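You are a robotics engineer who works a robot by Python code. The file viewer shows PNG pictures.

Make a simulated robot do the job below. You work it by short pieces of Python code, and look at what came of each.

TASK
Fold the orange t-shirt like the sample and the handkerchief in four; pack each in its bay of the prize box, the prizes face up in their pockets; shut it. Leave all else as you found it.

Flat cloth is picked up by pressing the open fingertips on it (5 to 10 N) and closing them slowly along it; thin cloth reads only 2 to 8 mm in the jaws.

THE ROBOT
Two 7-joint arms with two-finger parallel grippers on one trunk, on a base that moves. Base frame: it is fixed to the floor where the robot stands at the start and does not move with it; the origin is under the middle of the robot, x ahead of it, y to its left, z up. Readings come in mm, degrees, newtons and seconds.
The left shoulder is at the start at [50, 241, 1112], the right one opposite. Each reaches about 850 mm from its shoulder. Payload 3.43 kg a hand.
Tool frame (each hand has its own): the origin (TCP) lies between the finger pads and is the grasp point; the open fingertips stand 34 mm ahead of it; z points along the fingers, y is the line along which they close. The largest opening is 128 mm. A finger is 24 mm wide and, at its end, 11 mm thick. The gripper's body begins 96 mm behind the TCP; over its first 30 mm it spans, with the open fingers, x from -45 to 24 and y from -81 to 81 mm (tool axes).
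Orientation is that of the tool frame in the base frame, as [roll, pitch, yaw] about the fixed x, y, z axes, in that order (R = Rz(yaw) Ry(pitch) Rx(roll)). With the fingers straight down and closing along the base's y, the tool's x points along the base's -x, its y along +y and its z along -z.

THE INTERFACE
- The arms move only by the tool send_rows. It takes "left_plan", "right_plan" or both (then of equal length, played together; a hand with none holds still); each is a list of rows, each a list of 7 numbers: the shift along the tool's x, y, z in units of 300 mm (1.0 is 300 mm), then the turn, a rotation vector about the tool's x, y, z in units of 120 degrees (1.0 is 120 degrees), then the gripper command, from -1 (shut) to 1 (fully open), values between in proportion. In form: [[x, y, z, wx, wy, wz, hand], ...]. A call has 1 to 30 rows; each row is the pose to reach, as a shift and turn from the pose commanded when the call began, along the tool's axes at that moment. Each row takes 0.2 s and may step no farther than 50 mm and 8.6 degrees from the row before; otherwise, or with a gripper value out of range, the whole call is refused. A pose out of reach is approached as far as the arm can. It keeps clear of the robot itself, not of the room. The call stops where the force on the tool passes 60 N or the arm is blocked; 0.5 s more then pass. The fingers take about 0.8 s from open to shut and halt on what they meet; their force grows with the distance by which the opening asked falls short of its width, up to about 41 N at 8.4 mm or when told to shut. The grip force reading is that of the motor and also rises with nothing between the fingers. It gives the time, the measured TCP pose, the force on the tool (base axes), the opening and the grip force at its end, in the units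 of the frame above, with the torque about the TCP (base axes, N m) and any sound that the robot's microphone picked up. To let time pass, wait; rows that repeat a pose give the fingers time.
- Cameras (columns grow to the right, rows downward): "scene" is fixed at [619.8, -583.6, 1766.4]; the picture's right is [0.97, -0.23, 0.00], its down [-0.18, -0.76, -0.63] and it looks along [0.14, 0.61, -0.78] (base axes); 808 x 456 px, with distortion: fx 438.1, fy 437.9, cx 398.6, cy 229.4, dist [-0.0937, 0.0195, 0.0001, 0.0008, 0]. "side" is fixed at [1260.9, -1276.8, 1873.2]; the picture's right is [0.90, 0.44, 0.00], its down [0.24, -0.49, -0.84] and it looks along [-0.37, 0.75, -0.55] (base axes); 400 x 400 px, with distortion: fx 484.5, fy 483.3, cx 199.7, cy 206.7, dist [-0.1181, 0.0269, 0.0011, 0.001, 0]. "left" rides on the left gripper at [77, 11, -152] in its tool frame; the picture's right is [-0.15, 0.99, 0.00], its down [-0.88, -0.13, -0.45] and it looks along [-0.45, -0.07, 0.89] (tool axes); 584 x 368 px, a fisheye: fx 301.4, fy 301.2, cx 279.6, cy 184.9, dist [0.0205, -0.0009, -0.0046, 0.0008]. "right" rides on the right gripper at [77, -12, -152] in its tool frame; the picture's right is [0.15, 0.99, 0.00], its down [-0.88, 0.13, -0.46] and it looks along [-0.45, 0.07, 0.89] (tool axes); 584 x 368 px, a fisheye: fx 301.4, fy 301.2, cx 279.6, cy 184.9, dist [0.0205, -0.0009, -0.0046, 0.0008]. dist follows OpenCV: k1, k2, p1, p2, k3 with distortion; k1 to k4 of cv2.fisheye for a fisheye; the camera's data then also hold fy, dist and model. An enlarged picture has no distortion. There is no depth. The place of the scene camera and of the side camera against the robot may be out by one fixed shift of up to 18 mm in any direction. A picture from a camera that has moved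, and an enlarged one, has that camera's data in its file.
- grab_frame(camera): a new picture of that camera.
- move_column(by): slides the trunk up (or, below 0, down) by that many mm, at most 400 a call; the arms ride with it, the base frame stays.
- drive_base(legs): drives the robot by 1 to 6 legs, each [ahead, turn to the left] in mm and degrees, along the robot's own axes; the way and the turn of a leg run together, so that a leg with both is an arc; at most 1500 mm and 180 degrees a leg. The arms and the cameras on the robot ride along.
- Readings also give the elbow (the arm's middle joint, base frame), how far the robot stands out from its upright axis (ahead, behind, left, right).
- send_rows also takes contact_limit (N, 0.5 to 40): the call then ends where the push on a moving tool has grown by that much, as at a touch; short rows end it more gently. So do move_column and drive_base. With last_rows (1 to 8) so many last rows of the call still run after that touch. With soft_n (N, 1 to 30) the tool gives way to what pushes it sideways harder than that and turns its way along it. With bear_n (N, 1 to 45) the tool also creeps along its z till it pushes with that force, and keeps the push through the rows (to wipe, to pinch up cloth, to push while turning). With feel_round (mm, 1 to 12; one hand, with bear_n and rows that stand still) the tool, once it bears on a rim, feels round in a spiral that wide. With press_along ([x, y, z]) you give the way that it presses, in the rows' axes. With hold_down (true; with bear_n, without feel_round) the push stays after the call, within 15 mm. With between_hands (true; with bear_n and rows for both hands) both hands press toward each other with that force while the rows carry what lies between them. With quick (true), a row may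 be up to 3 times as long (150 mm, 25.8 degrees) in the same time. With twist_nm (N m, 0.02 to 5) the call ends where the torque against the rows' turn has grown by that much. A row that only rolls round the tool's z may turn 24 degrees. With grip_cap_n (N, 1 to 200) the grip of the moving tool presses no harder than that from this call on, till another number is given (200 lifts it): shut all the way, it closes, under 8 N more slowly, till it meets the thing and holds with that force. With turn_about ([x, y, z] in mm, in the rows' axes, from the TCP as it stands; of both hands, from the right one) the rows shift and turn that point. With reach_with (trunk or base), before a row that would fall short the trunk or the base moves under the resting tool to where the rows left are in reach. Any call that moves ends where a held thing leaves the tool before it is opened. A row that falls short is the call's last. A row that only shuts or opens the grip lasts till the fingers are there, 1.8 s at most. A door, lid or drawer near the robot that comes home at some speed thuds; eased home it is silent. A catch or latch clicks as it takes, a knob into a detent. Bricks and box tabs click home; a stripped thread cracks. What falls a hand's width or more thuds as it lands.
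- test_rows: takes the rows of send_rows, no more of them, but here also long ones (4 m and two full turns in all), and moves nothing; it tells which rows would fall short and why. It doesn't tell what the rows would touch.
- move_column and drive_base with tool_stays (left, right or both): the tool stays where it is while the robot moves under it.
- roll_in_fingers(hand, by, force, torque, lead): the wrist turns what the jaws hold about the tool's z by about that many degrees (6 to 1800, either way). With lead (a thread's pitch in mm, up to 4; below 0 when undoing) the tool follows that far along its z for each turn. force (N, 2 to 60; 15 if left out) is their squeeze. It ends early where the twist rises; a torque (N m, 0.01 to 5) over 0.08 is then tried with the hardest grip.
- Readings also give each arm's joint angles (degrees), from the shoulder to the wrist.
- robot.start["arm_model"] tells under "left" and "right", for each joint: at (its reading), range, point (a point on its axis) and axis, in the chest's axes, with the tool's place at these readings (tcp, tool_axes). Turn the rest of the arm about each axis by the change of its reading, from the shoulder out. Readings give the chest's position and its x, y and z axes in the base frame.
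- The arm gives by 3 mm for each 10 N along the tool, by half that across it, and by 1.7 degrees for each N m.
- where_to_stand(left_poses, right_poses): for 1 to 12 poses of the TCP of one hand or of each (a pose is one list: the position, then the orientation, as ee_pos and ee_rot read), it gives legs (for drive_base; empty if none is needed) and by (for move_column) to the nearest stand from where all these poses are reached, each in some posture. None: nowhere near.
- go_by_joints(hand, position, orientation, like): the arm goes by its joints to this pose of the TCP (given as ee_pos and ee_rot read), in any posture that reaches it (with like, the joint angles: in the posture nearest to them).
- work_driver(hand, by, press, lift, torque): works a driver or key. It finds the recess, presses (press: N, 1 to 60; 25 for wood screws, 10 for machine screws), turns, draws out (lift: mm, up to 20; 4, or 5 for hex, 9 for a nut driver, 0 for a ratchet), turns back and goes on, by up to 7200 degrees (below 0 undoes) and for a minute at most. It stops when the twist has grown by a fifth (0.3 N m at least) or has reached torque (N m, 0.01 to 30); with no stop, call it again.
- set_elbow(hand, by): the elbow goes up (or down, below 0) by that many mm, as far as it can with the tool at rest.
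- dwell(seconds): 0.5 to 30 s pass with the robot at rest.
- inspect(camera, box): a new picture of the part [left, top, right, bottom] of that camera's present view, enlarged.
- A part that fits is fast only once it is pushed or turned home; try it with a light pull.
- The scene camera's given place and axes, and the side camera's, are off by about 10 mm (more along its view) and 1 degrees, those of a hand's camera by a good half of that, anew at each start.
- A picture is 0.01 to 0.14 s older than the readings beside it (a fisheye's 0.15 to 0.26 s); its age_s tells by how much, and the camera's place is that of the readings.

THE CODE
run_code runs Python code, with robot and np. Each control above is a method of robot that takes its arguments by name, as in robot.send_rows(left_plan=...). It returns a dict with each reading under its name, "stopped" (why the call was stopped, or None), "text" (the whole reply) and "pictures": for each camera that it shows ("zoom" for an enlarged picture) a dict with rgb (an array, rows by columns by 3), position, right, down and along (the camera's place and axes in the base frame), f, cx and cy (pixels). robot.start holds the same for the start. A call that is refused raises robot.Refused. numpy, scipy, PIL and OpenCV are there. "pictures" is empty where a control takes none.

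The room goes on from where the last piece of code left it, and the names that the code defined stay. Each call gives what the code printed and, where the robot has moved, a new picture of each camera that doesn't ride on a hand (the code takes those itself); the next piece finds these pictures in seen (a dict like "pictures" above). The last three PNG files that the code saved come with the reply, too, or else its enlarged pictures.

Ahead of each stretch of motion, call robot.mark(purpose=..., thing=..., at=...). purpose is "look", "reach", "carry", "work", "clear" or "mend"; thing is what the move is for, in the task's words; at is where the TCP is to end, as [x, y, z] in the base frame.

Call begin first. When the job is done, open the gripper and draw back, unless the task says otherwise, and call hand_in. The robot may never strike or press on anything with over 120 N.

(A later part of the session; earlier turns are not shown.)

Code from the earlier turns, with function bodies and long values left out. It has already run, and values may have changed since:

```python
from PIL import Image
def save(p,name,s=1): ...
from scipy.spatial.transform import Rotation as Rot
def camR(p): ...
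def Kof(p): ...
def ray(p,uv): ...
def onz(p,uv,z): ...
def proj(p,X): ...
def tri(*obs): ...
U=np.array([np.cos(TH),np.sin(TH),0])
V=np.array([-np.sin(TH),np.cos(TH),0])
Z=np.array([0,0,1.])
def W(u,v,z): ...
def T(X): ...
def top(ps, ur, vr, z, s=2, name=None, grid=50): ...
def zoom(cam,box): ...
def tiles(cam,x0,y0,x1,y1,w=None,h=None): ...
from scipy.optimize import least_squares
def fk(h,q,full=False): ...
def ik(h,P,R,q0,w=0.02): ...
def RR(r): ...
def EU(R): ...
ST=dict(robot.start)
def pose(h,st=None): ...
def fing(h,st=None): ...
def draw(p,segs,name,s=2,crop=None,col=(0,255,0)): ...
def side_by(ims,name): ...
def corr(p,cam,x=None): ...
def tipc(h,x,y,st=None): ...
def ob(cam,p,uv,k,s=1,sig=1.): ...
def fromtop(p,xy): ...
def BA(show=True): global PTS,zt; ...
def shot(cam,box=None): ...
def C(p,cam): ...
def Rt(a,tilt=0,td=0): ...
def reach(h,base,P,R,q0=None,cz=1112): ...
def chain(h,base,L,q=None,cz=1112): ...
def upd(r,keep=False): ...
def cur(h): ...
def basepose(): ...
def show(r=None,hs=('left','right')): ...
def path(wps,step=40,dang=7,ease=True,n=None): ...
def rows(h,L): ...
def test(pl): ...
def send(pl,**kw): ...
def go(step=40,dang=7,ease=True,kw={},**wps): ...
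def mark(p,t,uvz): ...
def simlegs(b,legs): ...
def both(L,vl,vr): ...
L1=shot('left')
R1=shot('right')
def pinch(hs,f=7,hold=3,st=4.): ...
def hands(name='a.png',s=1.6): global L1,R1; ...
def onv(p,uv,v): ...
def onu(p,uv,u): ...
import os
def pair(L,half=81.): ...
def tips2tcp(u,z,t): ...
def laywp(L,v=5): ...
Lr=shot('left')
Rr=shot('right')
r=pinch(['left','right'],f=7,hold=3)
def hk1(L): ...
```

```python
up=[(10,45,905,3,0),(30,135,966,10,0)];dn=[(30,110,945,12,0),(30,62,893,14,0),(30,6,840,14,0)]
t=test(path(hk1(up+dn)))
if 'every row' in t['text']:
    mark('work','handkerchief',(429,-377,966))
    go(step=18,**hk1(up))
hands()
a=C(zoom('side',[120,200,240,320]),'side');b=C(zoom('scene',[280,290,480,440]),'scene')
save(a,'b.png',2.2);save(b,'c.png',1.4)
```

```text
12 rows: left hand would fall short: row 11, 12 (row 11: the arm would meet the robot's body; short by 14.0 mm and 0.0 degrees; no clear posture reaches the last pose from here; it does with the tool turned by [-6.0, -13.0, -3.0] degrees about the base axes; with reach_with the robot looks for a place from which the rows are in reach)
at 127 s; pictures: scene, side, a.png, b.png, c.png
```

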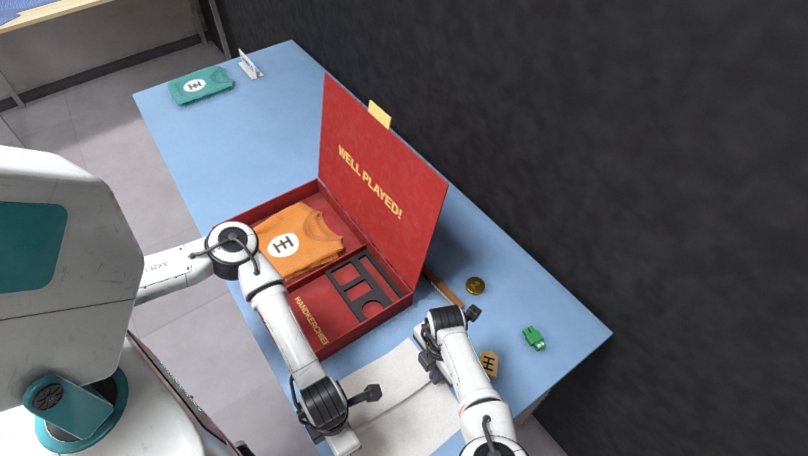

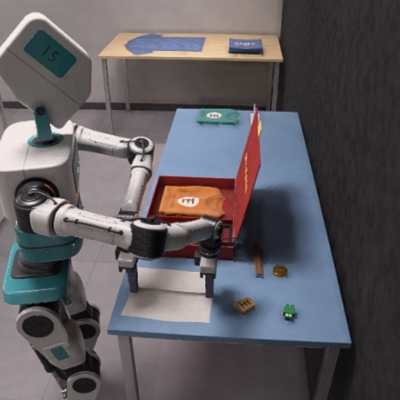

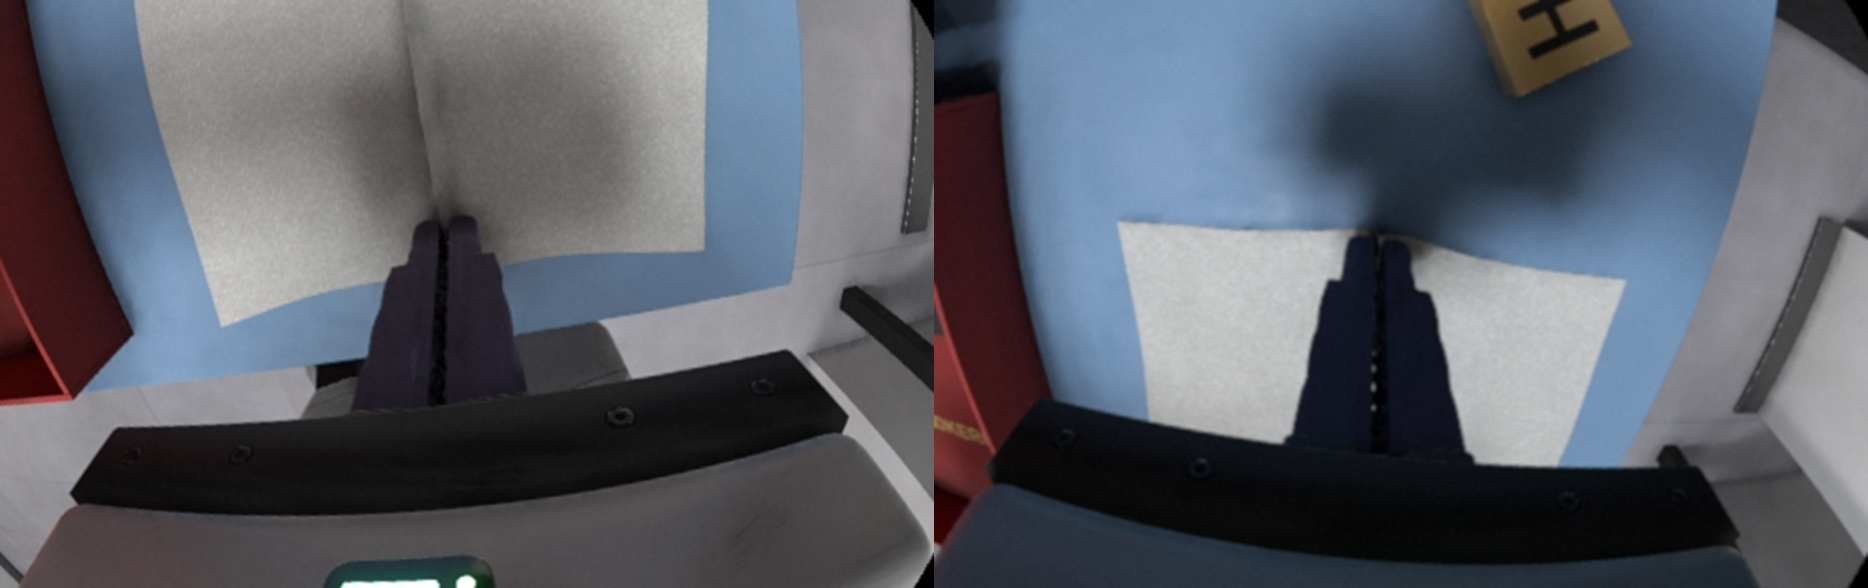

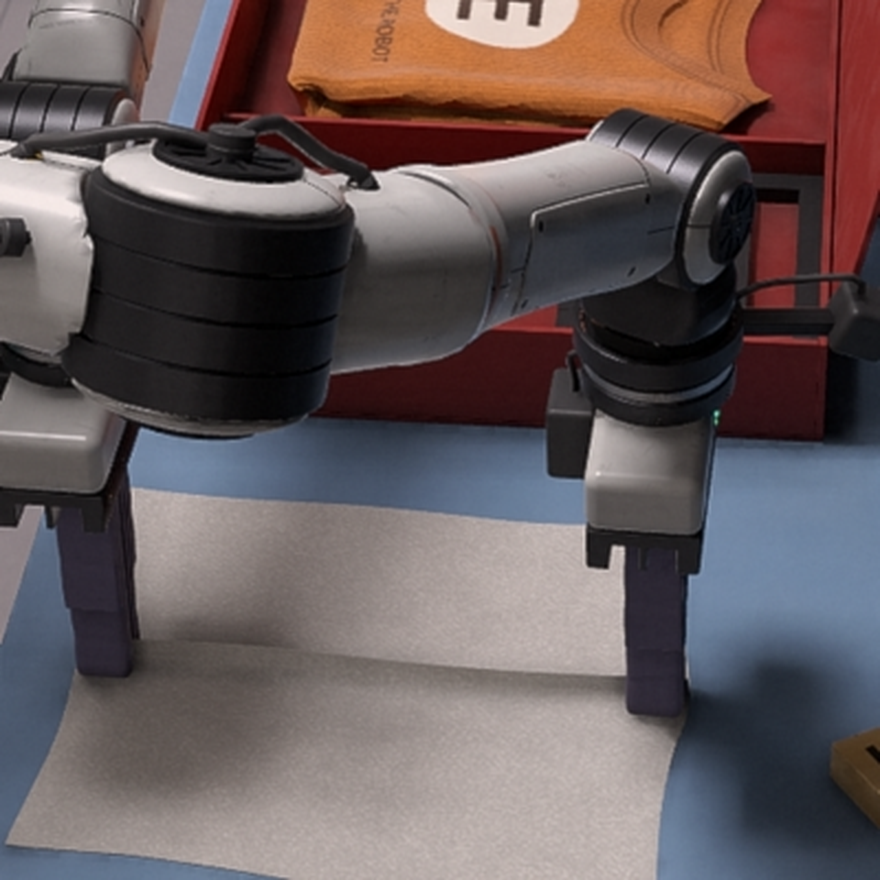

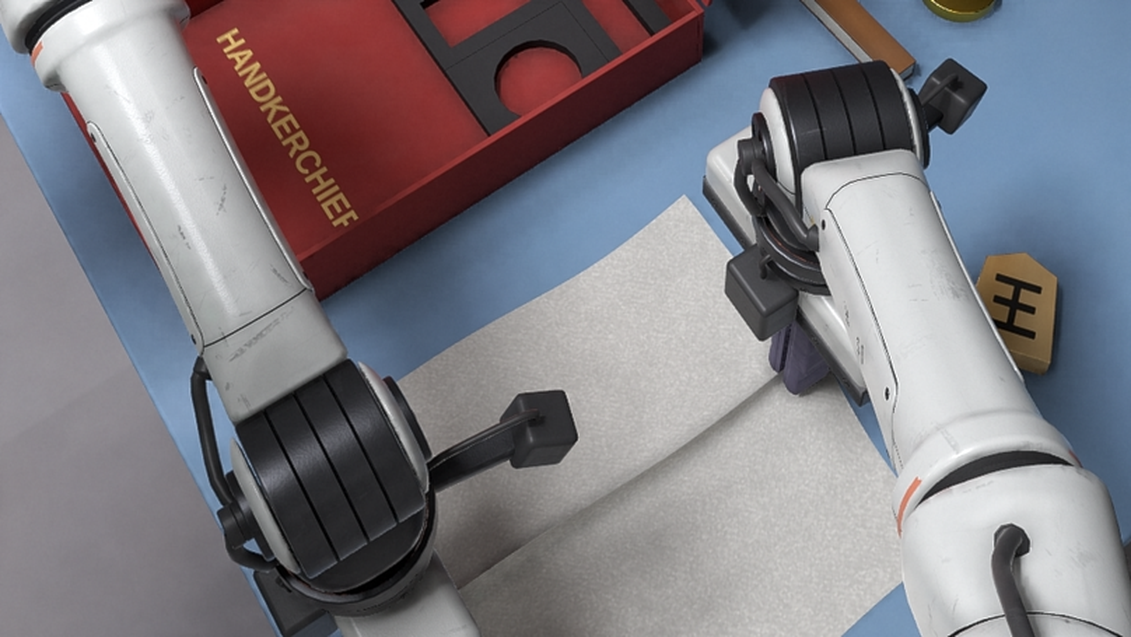

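```python
test(path(hk1([(10,45,905,3,0),(30,135,966,5,0),(30,110,945,6,0),(30,62,893,6,0),(30,8,840,6,0),(30,0,860,3,0)])))
test(path(hk1([(8,-15,905,0,0),(20,-50,966,-8,0),(20,-25,945,-12,0),(20,25,893,-15,0),(20,80,840,-18,0)])))
test(path(hk1([(0,-15,905,0,0),(0,-50,966,-10,0),(0,-25,945,-12,0),(0,25,893,-15,0),(0,80,840,-18,0)])))
```

```text
13 rows: every row is in reach
11 rows: every row is in reach
11 rows: every row is in reach
at 127 s; pictures: scene, side
```

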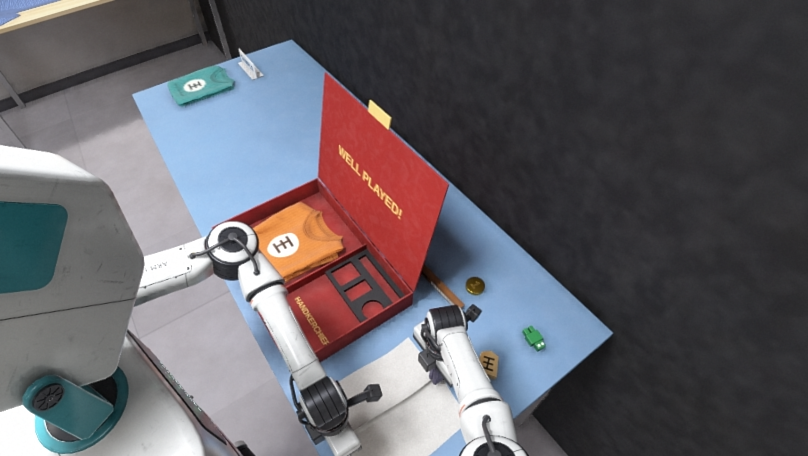

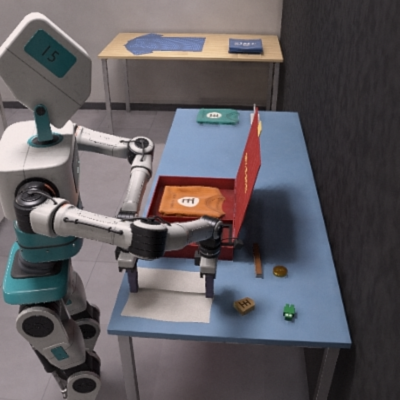

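```python
mark('work','handkerchief',(399,-562,966))
go(step=18,**hk1([(0,-15,905,0,0),(0,-50,966,-10,0)]))
hands()
a=C(zoom('side',[110,200,240,335]),'side');b=C(zoom('scene',[280,306,480,456]),'scene')
save(a,'b.png',2.2);save(b,'c.png',1.4)
```

```text
left uvz [ 400.3 -562.2  964.5] F [ 0.3  2.5 -0.4] open 2.0 gf 28.0 q [ 88. -10. -92.  97. -92.  79.  91.]
right uvz [ 642.1 -570.5  962.1] F [-0.3 -1.7 -1.1] open 2.0 gf 41.0 q [ 103.   35. -112.   88.  -83.   85.   66.]
t 129.8 base [  97.1 -469.5   14.3] chest z 1215.2
left joints allow a turn about the tool's z of: [260.0, -80.0] | right joints allow a turn about the tool's z of: [110.0, -230.0]
at 131 s; pictures: scene, side, a.png, b.png, c.png
```

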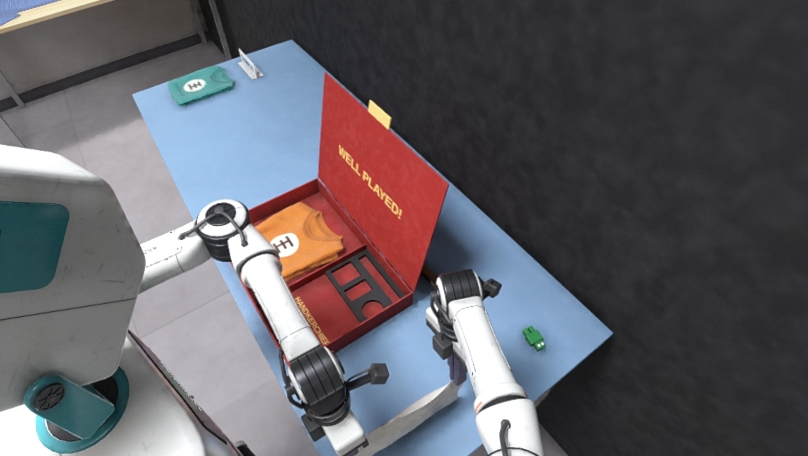

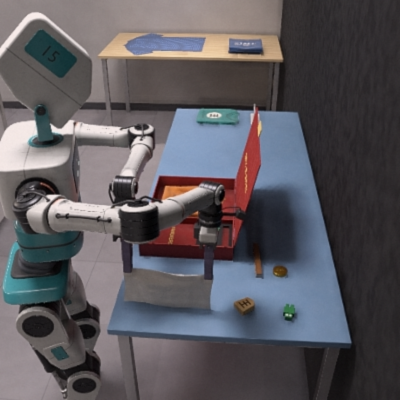

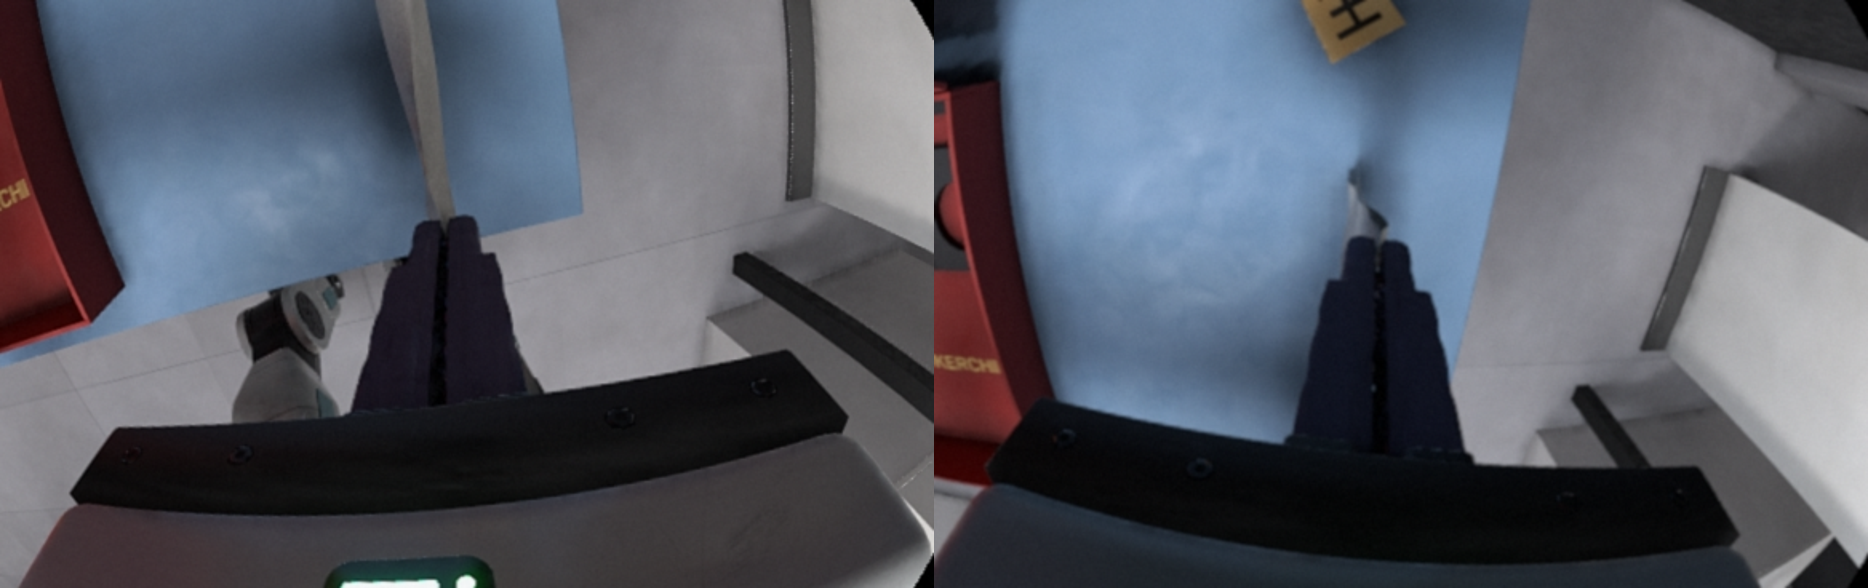

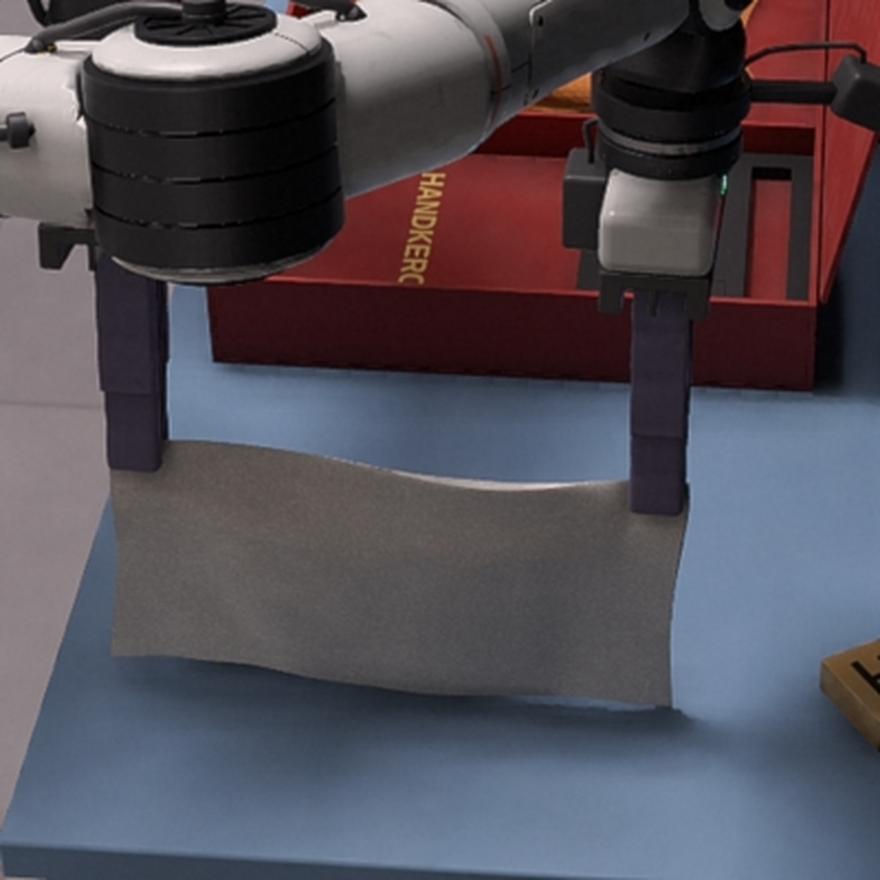

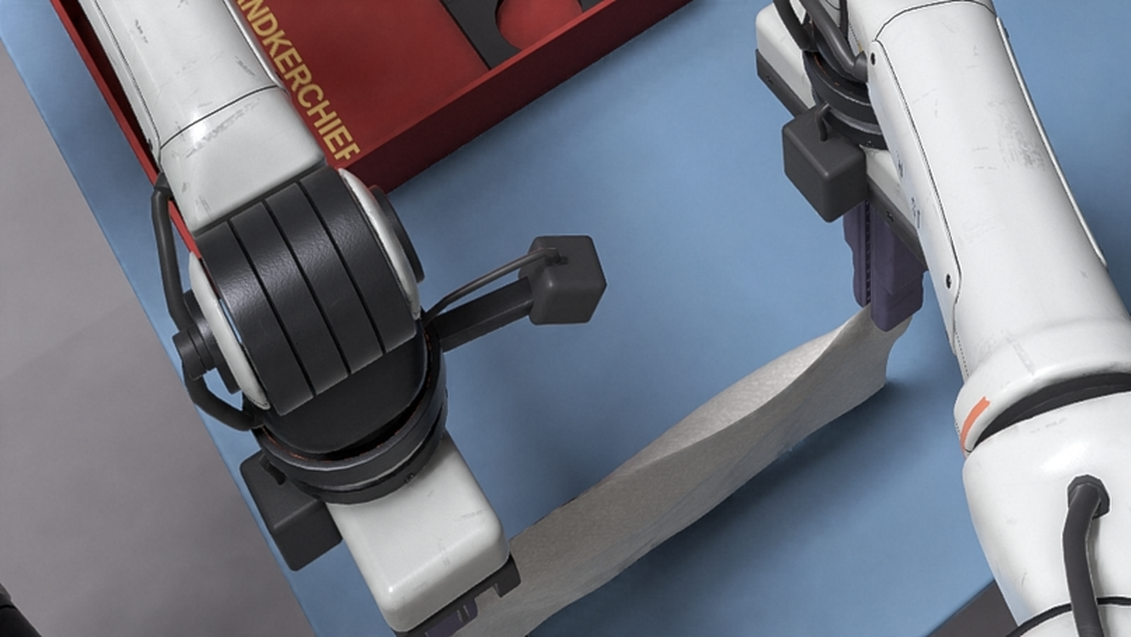

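```python
mark('work','handkerchief',(399,-432,840))
go(step=12,**hk1([(0,-22,946,-12,0),(0,30,895,-15,0),(0,80,840,-18,0)]))
hands()
a=C(zoom('side',[110,200,240,335]),'side');b=C(zoom('scene',[280,306,480,456]),'scene')
save(a,'b.png',2.2);save(b,'c.png',1.4)
```

```text
left uvz [ 399.6 -431.5  837.6] F [0.3 0.4 1.3] open 2.0 gf 27.8 q [  74.   19. -104.  111. -107.   60.   79.]
right uvz [ 642.3 -439.5  839.4] F [-0.9 -1.2  0. ] open 2.0 gf 40.8 q [  85.    2. -116.   53.  -85.   82.   68.]
t 135.0 base [  97.1 -469.5   14.3] chest z 1215.6
left joints allow a turn about the tool's z of: [260.0, -130.0] | right joints allow a turn about the tool's z of: [100.0, -240.0]
at 135 s; pictures: scene, side, a.png, b.png, c.png
```

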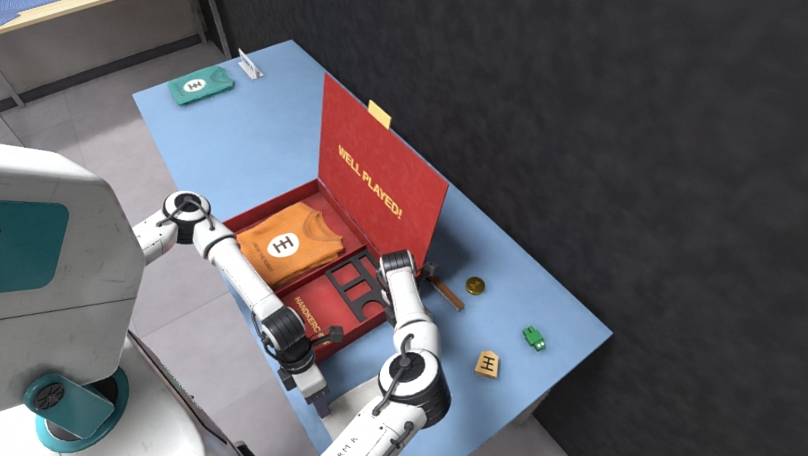

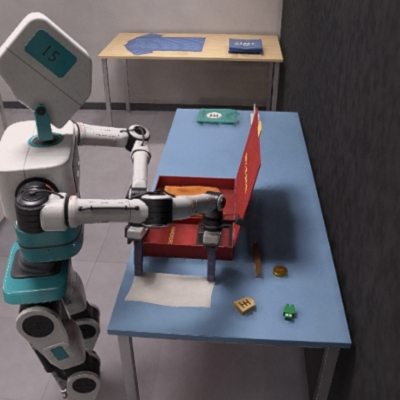

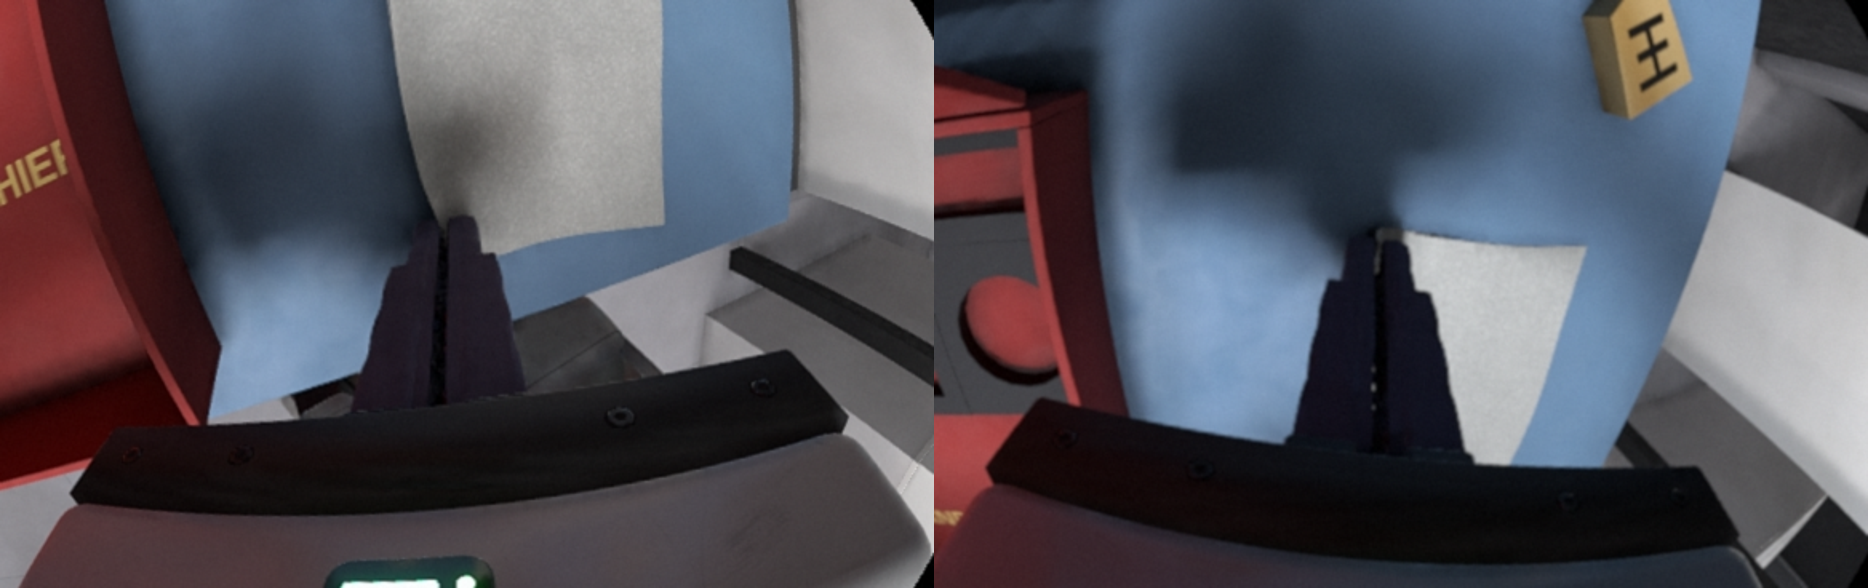

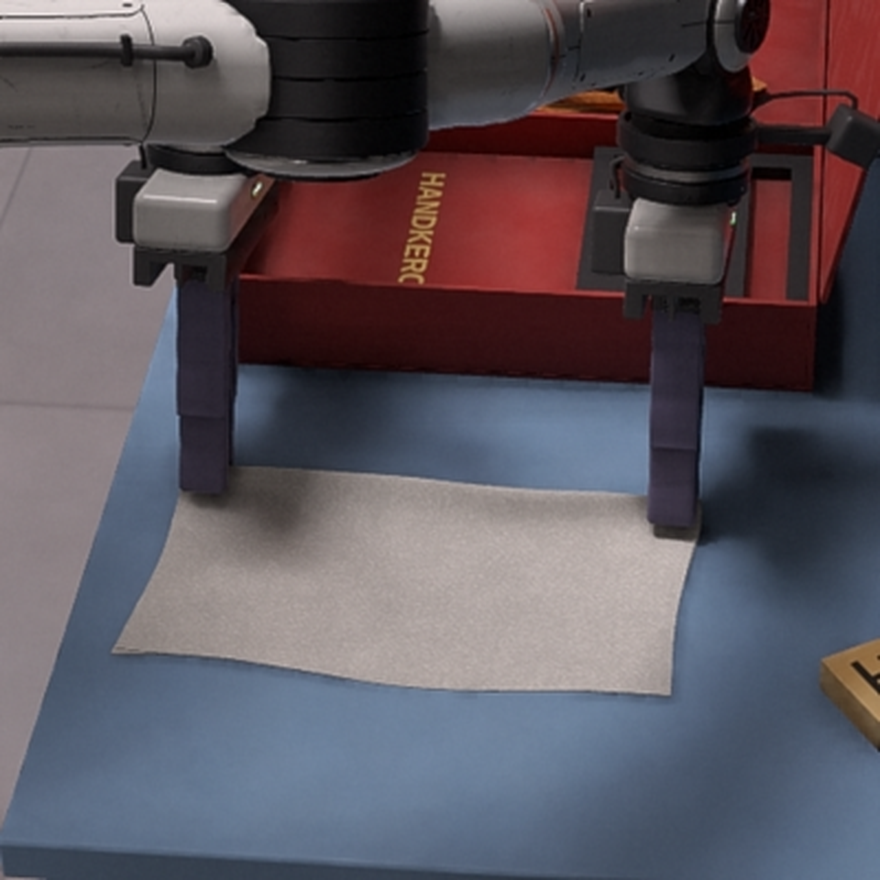

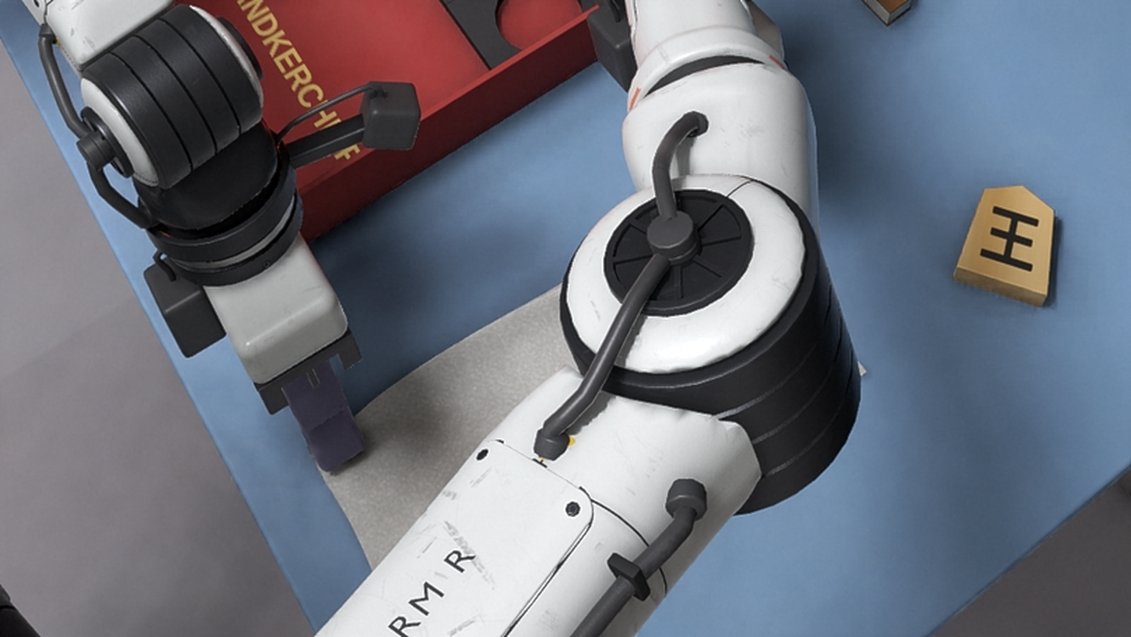

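```python
mark('clear','handkerchief',(410,-425,900))
r=send(path(hk1([(0,81,842,-18,12),(0,82,845,-18,24)]),n=2,ease=False))
go(step=20,**hk1([(0,88,868,-12,30),(0,88,895,-3,40)]))
hands()
a=C(zoom('side',[110,225,240,335]),'side')
top([a],(350,690),(-600,-390),802,2.5,'b.png');top([L1],(350,690),(-600,-390),802,2.5,'c.png');top([R1],(350,690),(-600,-390),802,2.5,'d.png')
side_by([Image.open(x) for x in('b.png','c.png','d.png')],'b.png');os.remove('c.png');os.remove('d.png')
```

```text
left uvz [ 399.8 -423.5  893.4] F [ 1.1 -0.7  0.1] open 41.0 gf 0.0 q [  85.    9. -102.  111.  -99.   77.   87.]
right uvz [ 642.3 -431.2  895.1] F [-0.4 -0.8 -0.8] open 41.0 gf 0.1 q [  92.   16. -110.   71.  -83.   75.   70.]
t 137.6 base [  97.1 -469.5   14.3] chest z 1215.9
left joints allow a turn about the tool's z of: [260.0, -100.0] | right joints allow a turn about the tool's z of: [100.0, -240.0]
at 138 s; pictures: scene, side, a.png, b.png
```

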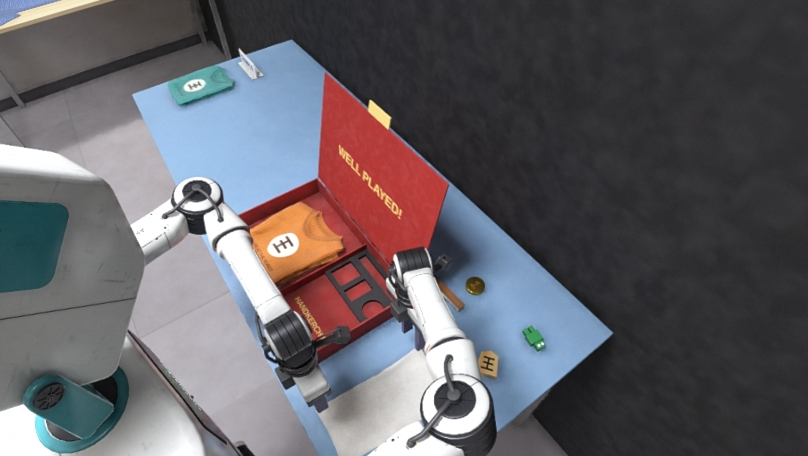

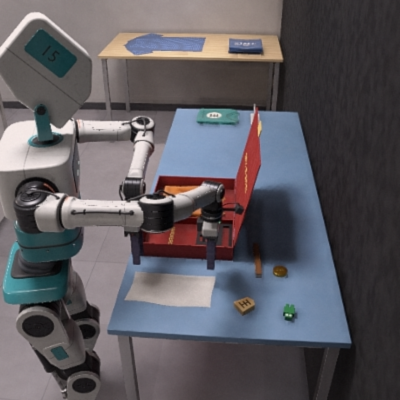

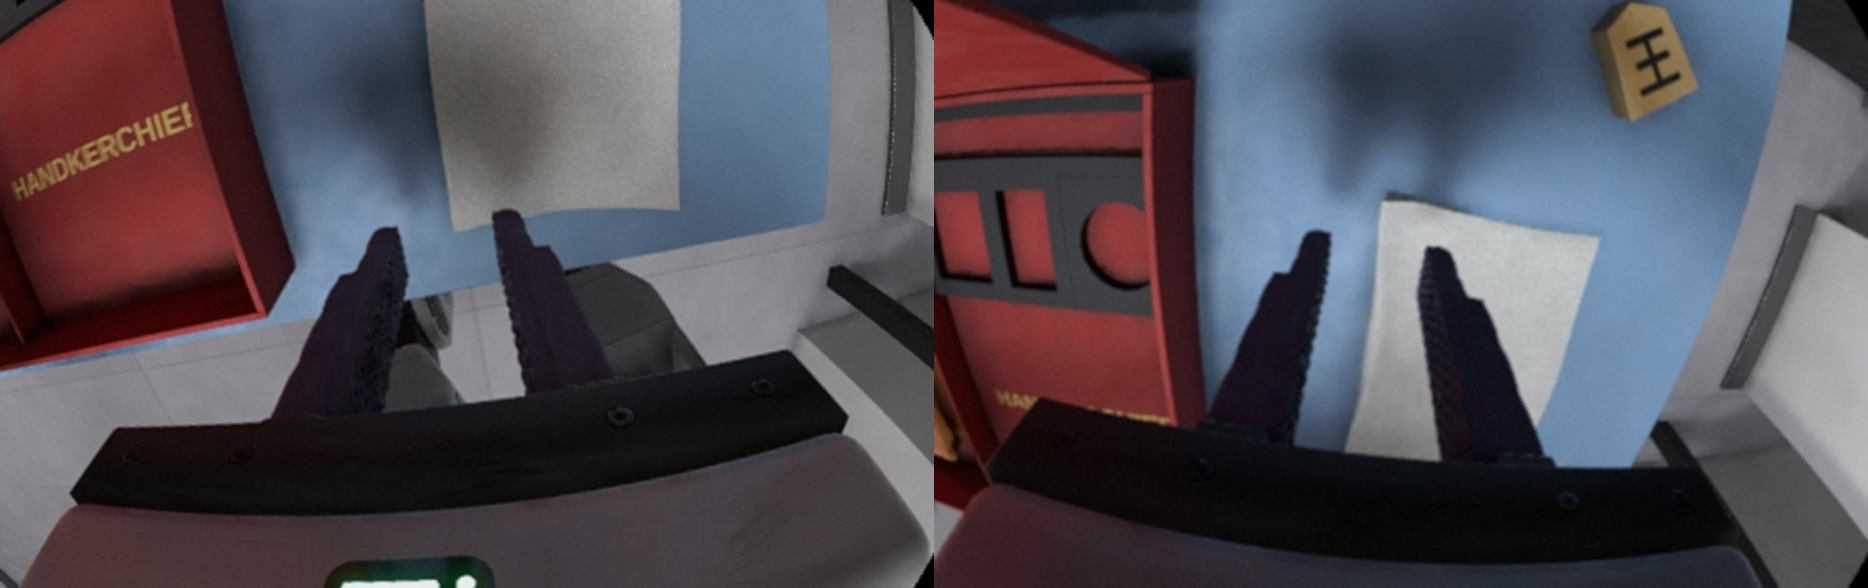

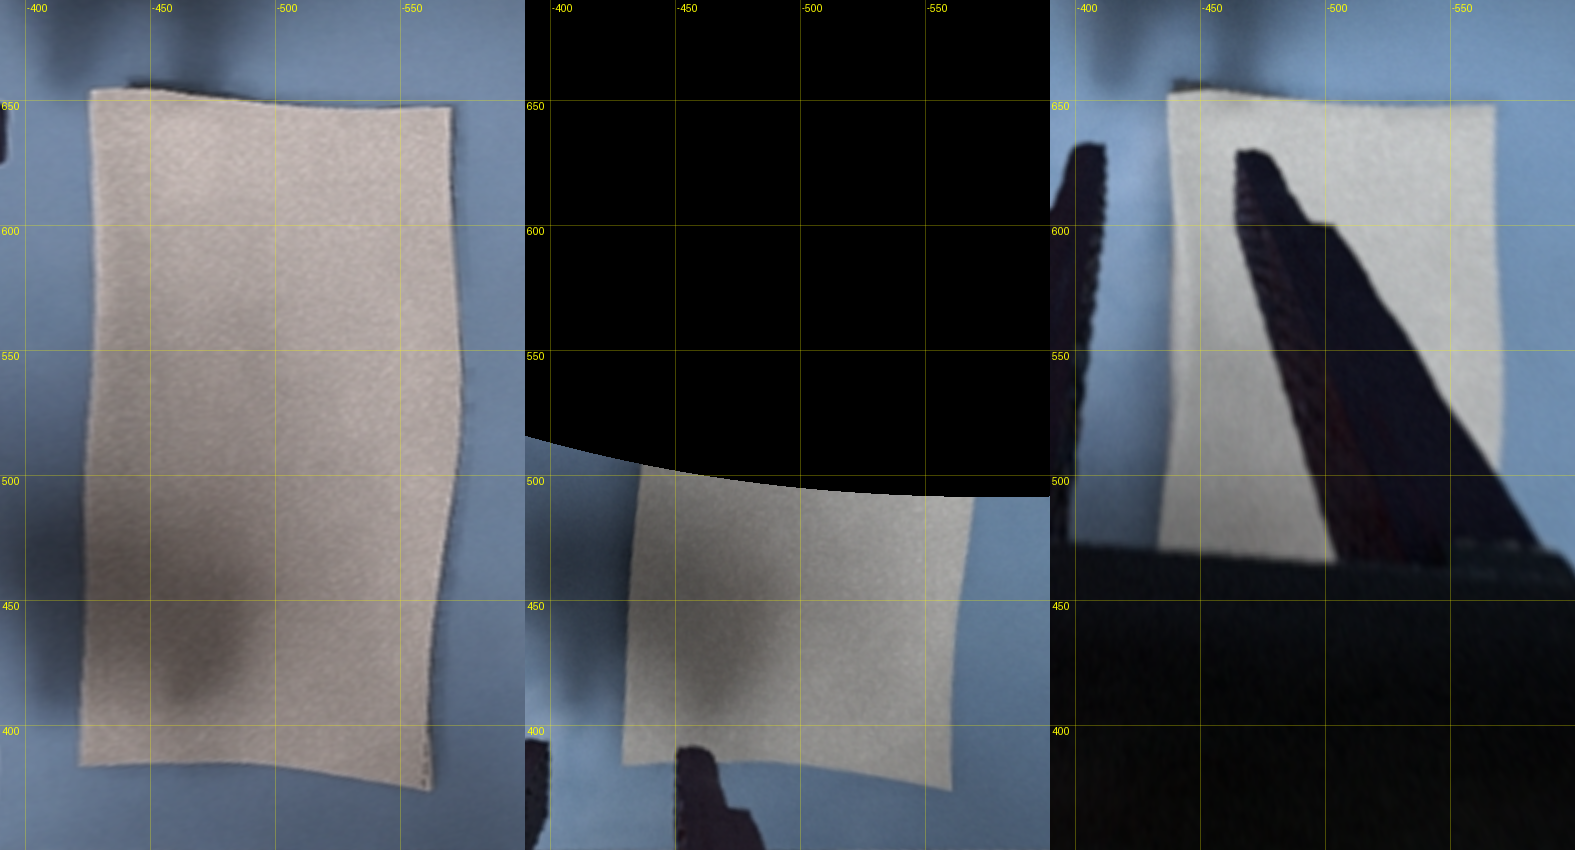

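```python
def hk2(L,out=0,half=57.5):
    o=dict(left=[],right=[])
    for u,v,z,ph,tilt,g in L:
        d=np.array([-np.sin(np.radians(ph)),np.cos(np.radians(ph))])
        for h,s in (('left',1),('right',-1)):
            R=Rt(ph+90*s,out,ph-90*s)
            dd=U*np.cos(np.radians(ph))+V*np.sin(np.radians(ph))
            R=Rot.from_rotvec(np.cross(-Z,dd)*np.radians(tilt)).as_matrix()@R
            e=half+34*np.sin(np.radians(out))
            o[h].append(((u+s*e*d[0],v+s*e*d[1],z),R,g))
    return o
def cat(*ws): return {h:sum([w[h] for w in ws],[]) for h in ws[0]}
pre=dict(left=[((470,-400,900),Rt(50),44)],right=[((580,-570,900),Rt(-55),44)])
for out in (0,3):
    test(path(cat(pre,hk2([(515.3,-503.5,875,-1.6,0,44),(515.3,-503.5,836,-1.6,0,44),(520,-500,960,-1.6,0,0),(540,-380,1025,0,5,0),(560,-232,1000,0,10,0),(560,-232,960,0,10,0),(428,-232,846,0,18,0)],out))))
```

```text
34 rows: right hand would fall short: row 19, 20, 21, 22, 23, 24, 25, 29, 30 (row 19: joint 6, 7 at its end (1 is at the shoulder); short by 34.0 mm and 1.0 degrees; no clear posture reaches the last pose from here; it does with the base 100.0 mm ahead and 0.0 to the left and the trunk moved by -150.0; it does with the tool turned by [-11.0, 28.0, 0.0] degrees about the base axes; with reach_with the robot looks for a place from which the rows are in reach)
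34 rows: right hand would fall short: row 19, 20, 21, 22, 23, 24, 29, 30 (row 19: joint 6, 7 at its end (1 is at the shoulder); short by 13.0 mm and 1.0 degrees; no clear posture reaches the last pose from here; it does with the base -100.0 mm ahead and 0.0 to the left; it does with the tool turned by [-11.0, 28.0, 1.0] degrees about the base axes; with reach_with the robot looks for a place from which the rows are in reach)
at 138 s; pictures: scene, side
```

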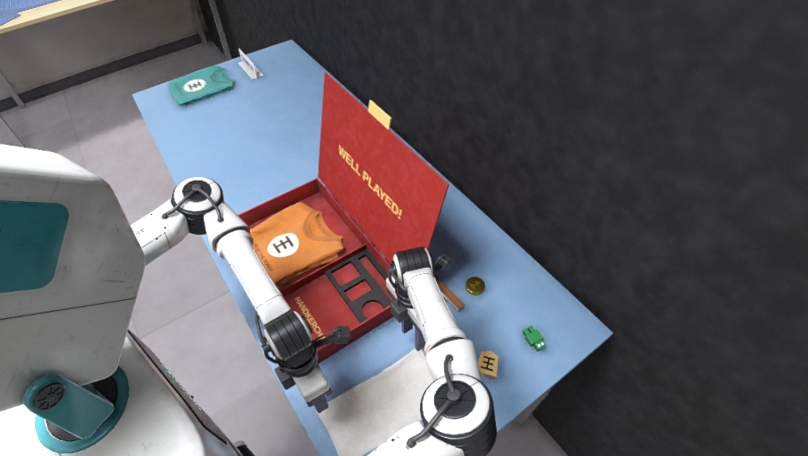

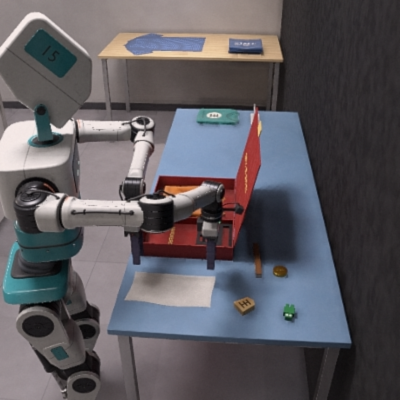

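```python
for out in (0,3):
  for tl in (-8,-15):
    print(out,tl)
    test(path(cat(pre,hk2([(515.3,-503.5,875,-1.6,0,44),(515.3,-503.5,836,-1.6,0,44),(510,-500,960,-1.6,-3,0),(480,-410,1022,0,tl,0),(440,-250,1022,0,tl,0),(420,-232,965,0,tl,0),(540,-232,846,0,-15,0)],out))))
```

```text
0 -8
34 rows: right hand would fall short: row 18, 19, 20, 21, 22, 23, 24, 25, 26, 27 (row 18: joint 6, 7 at its end (1 is at the shoulder); short by 12.0 mm and 0.0 degrees; another posture of the arm reaches the last pose; with reach_with the robot looks for a place from which the rows are in reach)
0 -15
34 rows: right hand would fall short: row 18, 19, 20, 21, 22, 23, 24, 25, 26, 27 (row 18: joint 6, 7 at its end (1 is at the shoulder); short by 11.0 mm and 1.0 degrees; another posture of the arm reaches the last pose; with reach_with the robot looks for a place from which the rows are in reach)
3 -8
34 rows: right hand would fall short: row 19, 20, 21, 22, 23, 24, 25, 26, 27 (row 19: joint 6, 7 at its end (1 is at the shoulder); short by 40.0 mm and 2.0 degrees; another posture of the arm reaches the last pose; with reach_with the robot looks for a place from which the rows are in reach)
3 -15
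34 rows: right hand would fall short: row 19, 20, 21, 22, 23, 24, 25, 26, 27 (row 19: joint 6, 7 at its end (1 is at the shoulder); short by 37.0 mm and 3.0 degrees; another posture of the arm reaches the last pose; with reach_with the robot looks for a place from which the rows are in reach)
at 138 s; pictures: scene, side
```

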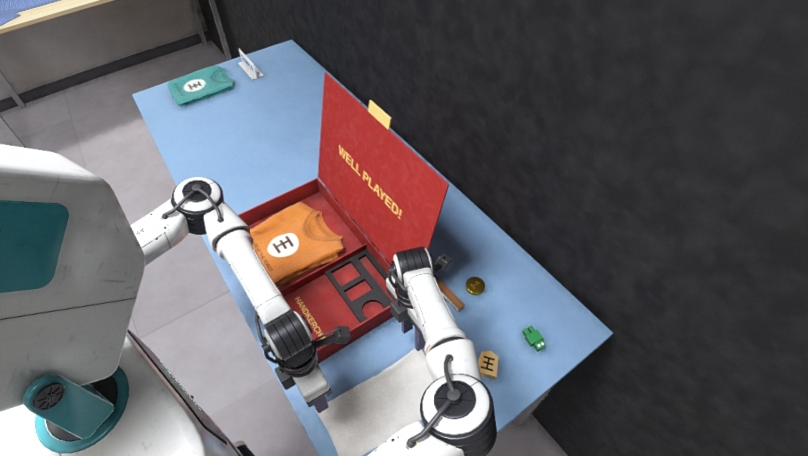

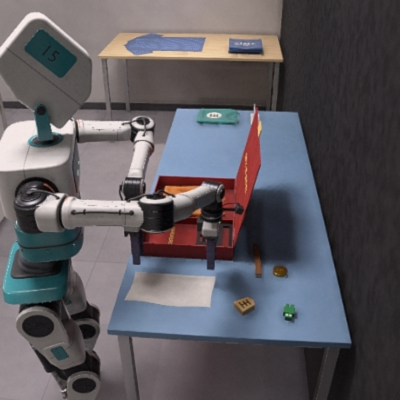

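```python
def postures(h,base,P,R,cz=None,n=12):
    cz=cz or ST['chest position'][2]
    u,v,hd=base;B=Rot.from_euler('z',hd+21.5,degrees=True).as_matrix();o=W(u,v,cz);Pb=B.T@(P-o);Rb=B.T@R
    res=[]
    q=np.array(ST[h+'_joint angles'],float)
    for j3 in (-50,-70,-90,-110,-125,-140):
        def f(x):
            qq=np.insert(x,2,j3);p,r=fk(h,qq);return np.r_[p-Pb,Rot.from_matrix(Rb.T@r).as_rotvec()*300]
        best=None
        for j7 in (0,130):
            s=least_squares(f,[100,20,80,-85,85,j7],bounds=([-66,-60,2,-200,0,-260],[200,147,160,100,150,260]))
            if s.cost<1: best=np.insert(s.x,2,j3)
        if best is not None:
            best[6]=(best[6]+90)%360-90 if h else best[6]
            res.append(best)
    return res
bb=basepose()
for L in ([(515.3,-503.5,836,-1.6,0,44)],[(540,-300,1022,0,5,0)],[(560,-232,960,0,10,0)],[(428,-232,846,0,18,0)],[(540,-232,846,0,-15,0)],[(420,-232,965,0,-10,0)]):
    w=hk2(L)['right'][0];print(L)
    for q in postures('right',bb,W(*w[0]),w[1]): print('   ',np.round(q))
```

```text
[(515.3, -503.5, 836, -1.6, 0, 44)]
    [  34.   39.  -50.  114. -128.  103.  161.]
    [  50.   46.  -70.  114. -119.   91.  169.]
    [  67.   48.  -90.  114. -112.   81.  174.]
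    [  83.   46. -110.  114. -105.   70.  178.]
    [  95.   41. -125.  114. -100.   60.  180.]
    [ 106.   33. -140.  114.  -94.   47.  182.]
[(540, -300, 1022, 0, 5, 0)]
    [  64.   -0.  -50.   90. -128.  125.  171.]
    [  80.    9.  -70.   90. -106.  108.  180.]
    [ 96.  12. -90.  90. -89.  91. 182.]
    [ 112.    9. -110.   90.  -72.   75.  180.]
    [ 124.    3. -125.   90.  -57.   63.  173.]
    [ 135.   -7. -140.   90.  -35.   52.  160.]
[(560, -232, 960, 0, 10, 0)]
    [  58.  -12.  -50.   74. -150.  115.  161.]
    [  72.   -4.  -70.   74. -124.  103.  174.]
    [  87.   -1.  -90.   74. -103.   89.  180.]
    [ 102.   -4. -110.   74.  -83.   74.  181.]
    [ 112.   -9. -125.   74.  -66.   62.  177.]
    [ 122.  -18. -140.   74.  -44.   51.  168.]
[(428, -232, 846, 0, 18, 0)]
    [  37.  -10.  -70.   92. -166.  112.  178.]
    [  59.   -6.  -90.   92. -138.  100.  199.]
    [  82.  -10. -110.   92. -115.   81.  213.]
    [ 100.  -19. -125.   92.  -98.   62.  219.]
    [ 119.  -35. -140.   92.  -73.   38.  216.]
[(540, -232, 846, 0, -15, 0)]
    [  58.  -14.  -50.   44. -133.  102.  150.]
    [  65.  -10.  -70.   44. -110.   94.  154.]
    [ 74.  -9. -90.  44. -89.  86. 156.]
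    [  82.  -10. -110.   44.  -68.   78.  154.]
    [  88.  -13. -125.   44.  -51.   72.  151.]
    [  92.  -17. -140.   44.  -33.   68.  146.]
[(420, -232, 965, 0, -10, 0)]
    [  51.  -15.  -50.   85. -131.  126.  179.]
    [  69.   -5.  -70.   85. -104.  107.  189.]
    [ 87.  -1. -90.  85. -83.  88. 191.]
    [ 105.   -5. -110.   85.  -62.   70.  185.]
    [ 119.  -12. -125.   85.  -40.   58.  174.]
    [ 131.  -23. -140.   85.  -11.   50.  155.]
at 138 s; pictures: none, as the robot has not moved
```

```python
def hk2(L,oL=0,oR=0,half=55.):
    o=dict(left=[],right=[])
    for u,v,z,ph,tilt,g in L:
        d=np.array([-np.sin(np.radians(ph)),np.cos(np.radians(ph))])
        for h,s,out in (('left',1,oL),('right',-1,oR)):
            R=Rt(ph+90,out,ph-90*s)
            dd=U*np.cos(np.radians(ph))+V*np.sin(np.radians(ph))
            R=Rot.from_rotvec(np.cross(-Z,dd)*np.radians(tilt)).as_matrix()@R
            e=half+34*np.sin(np.radians(out))
            o[h].append(((u+s*e*d[0],v+s*e*d[1],z+12*np.sin(np.radians(out))),R,g))
    return o
pre=dict(left=[((440,-390,900),Rt(45),44)],right=[((620,-560,900),Rt(45),44)])
for oL,oR in ((3,3),(5,5),(7,7)):
    print(oL,oR)
    test(path(cat(pre,hk2([(515.3,-502,875,-1.6,0,44),(515.3,-502,836,-1.6,0,44),(520,-500,960,-1.6,0,0),(540,-400,1022,0,5,0),(560,-240,1022,0,10,0),(560,-232,960,0,10,0),(428,-232,846,0,18,0)],oL,oR))))
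```

```text
3 3
34 rows: every row is in reach
5 5
34 rows: every row is in reach
7 7
34 rows: every row is in reach
at 138 s; pictures: scene, side
```

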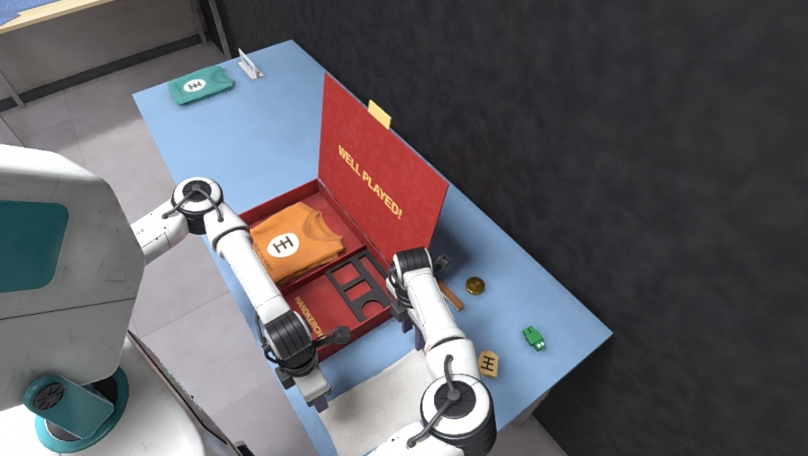

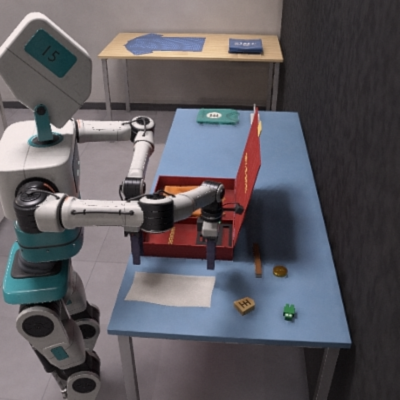

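```python
a=C(zoom('side',[185,185,255,255]),'side')
P,R=pose('right')
segs=[]
for z in (-96,-126,-150,-180,-236): segs.append((P+R@[-60,0,z],P+R@[110,0,z]))
for x in (-45,0,45,77,100): segs.append((P+R@[x,0,-90],P+R@[x,0,-240]))
draw(a,segs,'a.png',2.5)
```

```text
at 138 s; pictures: a.png
```

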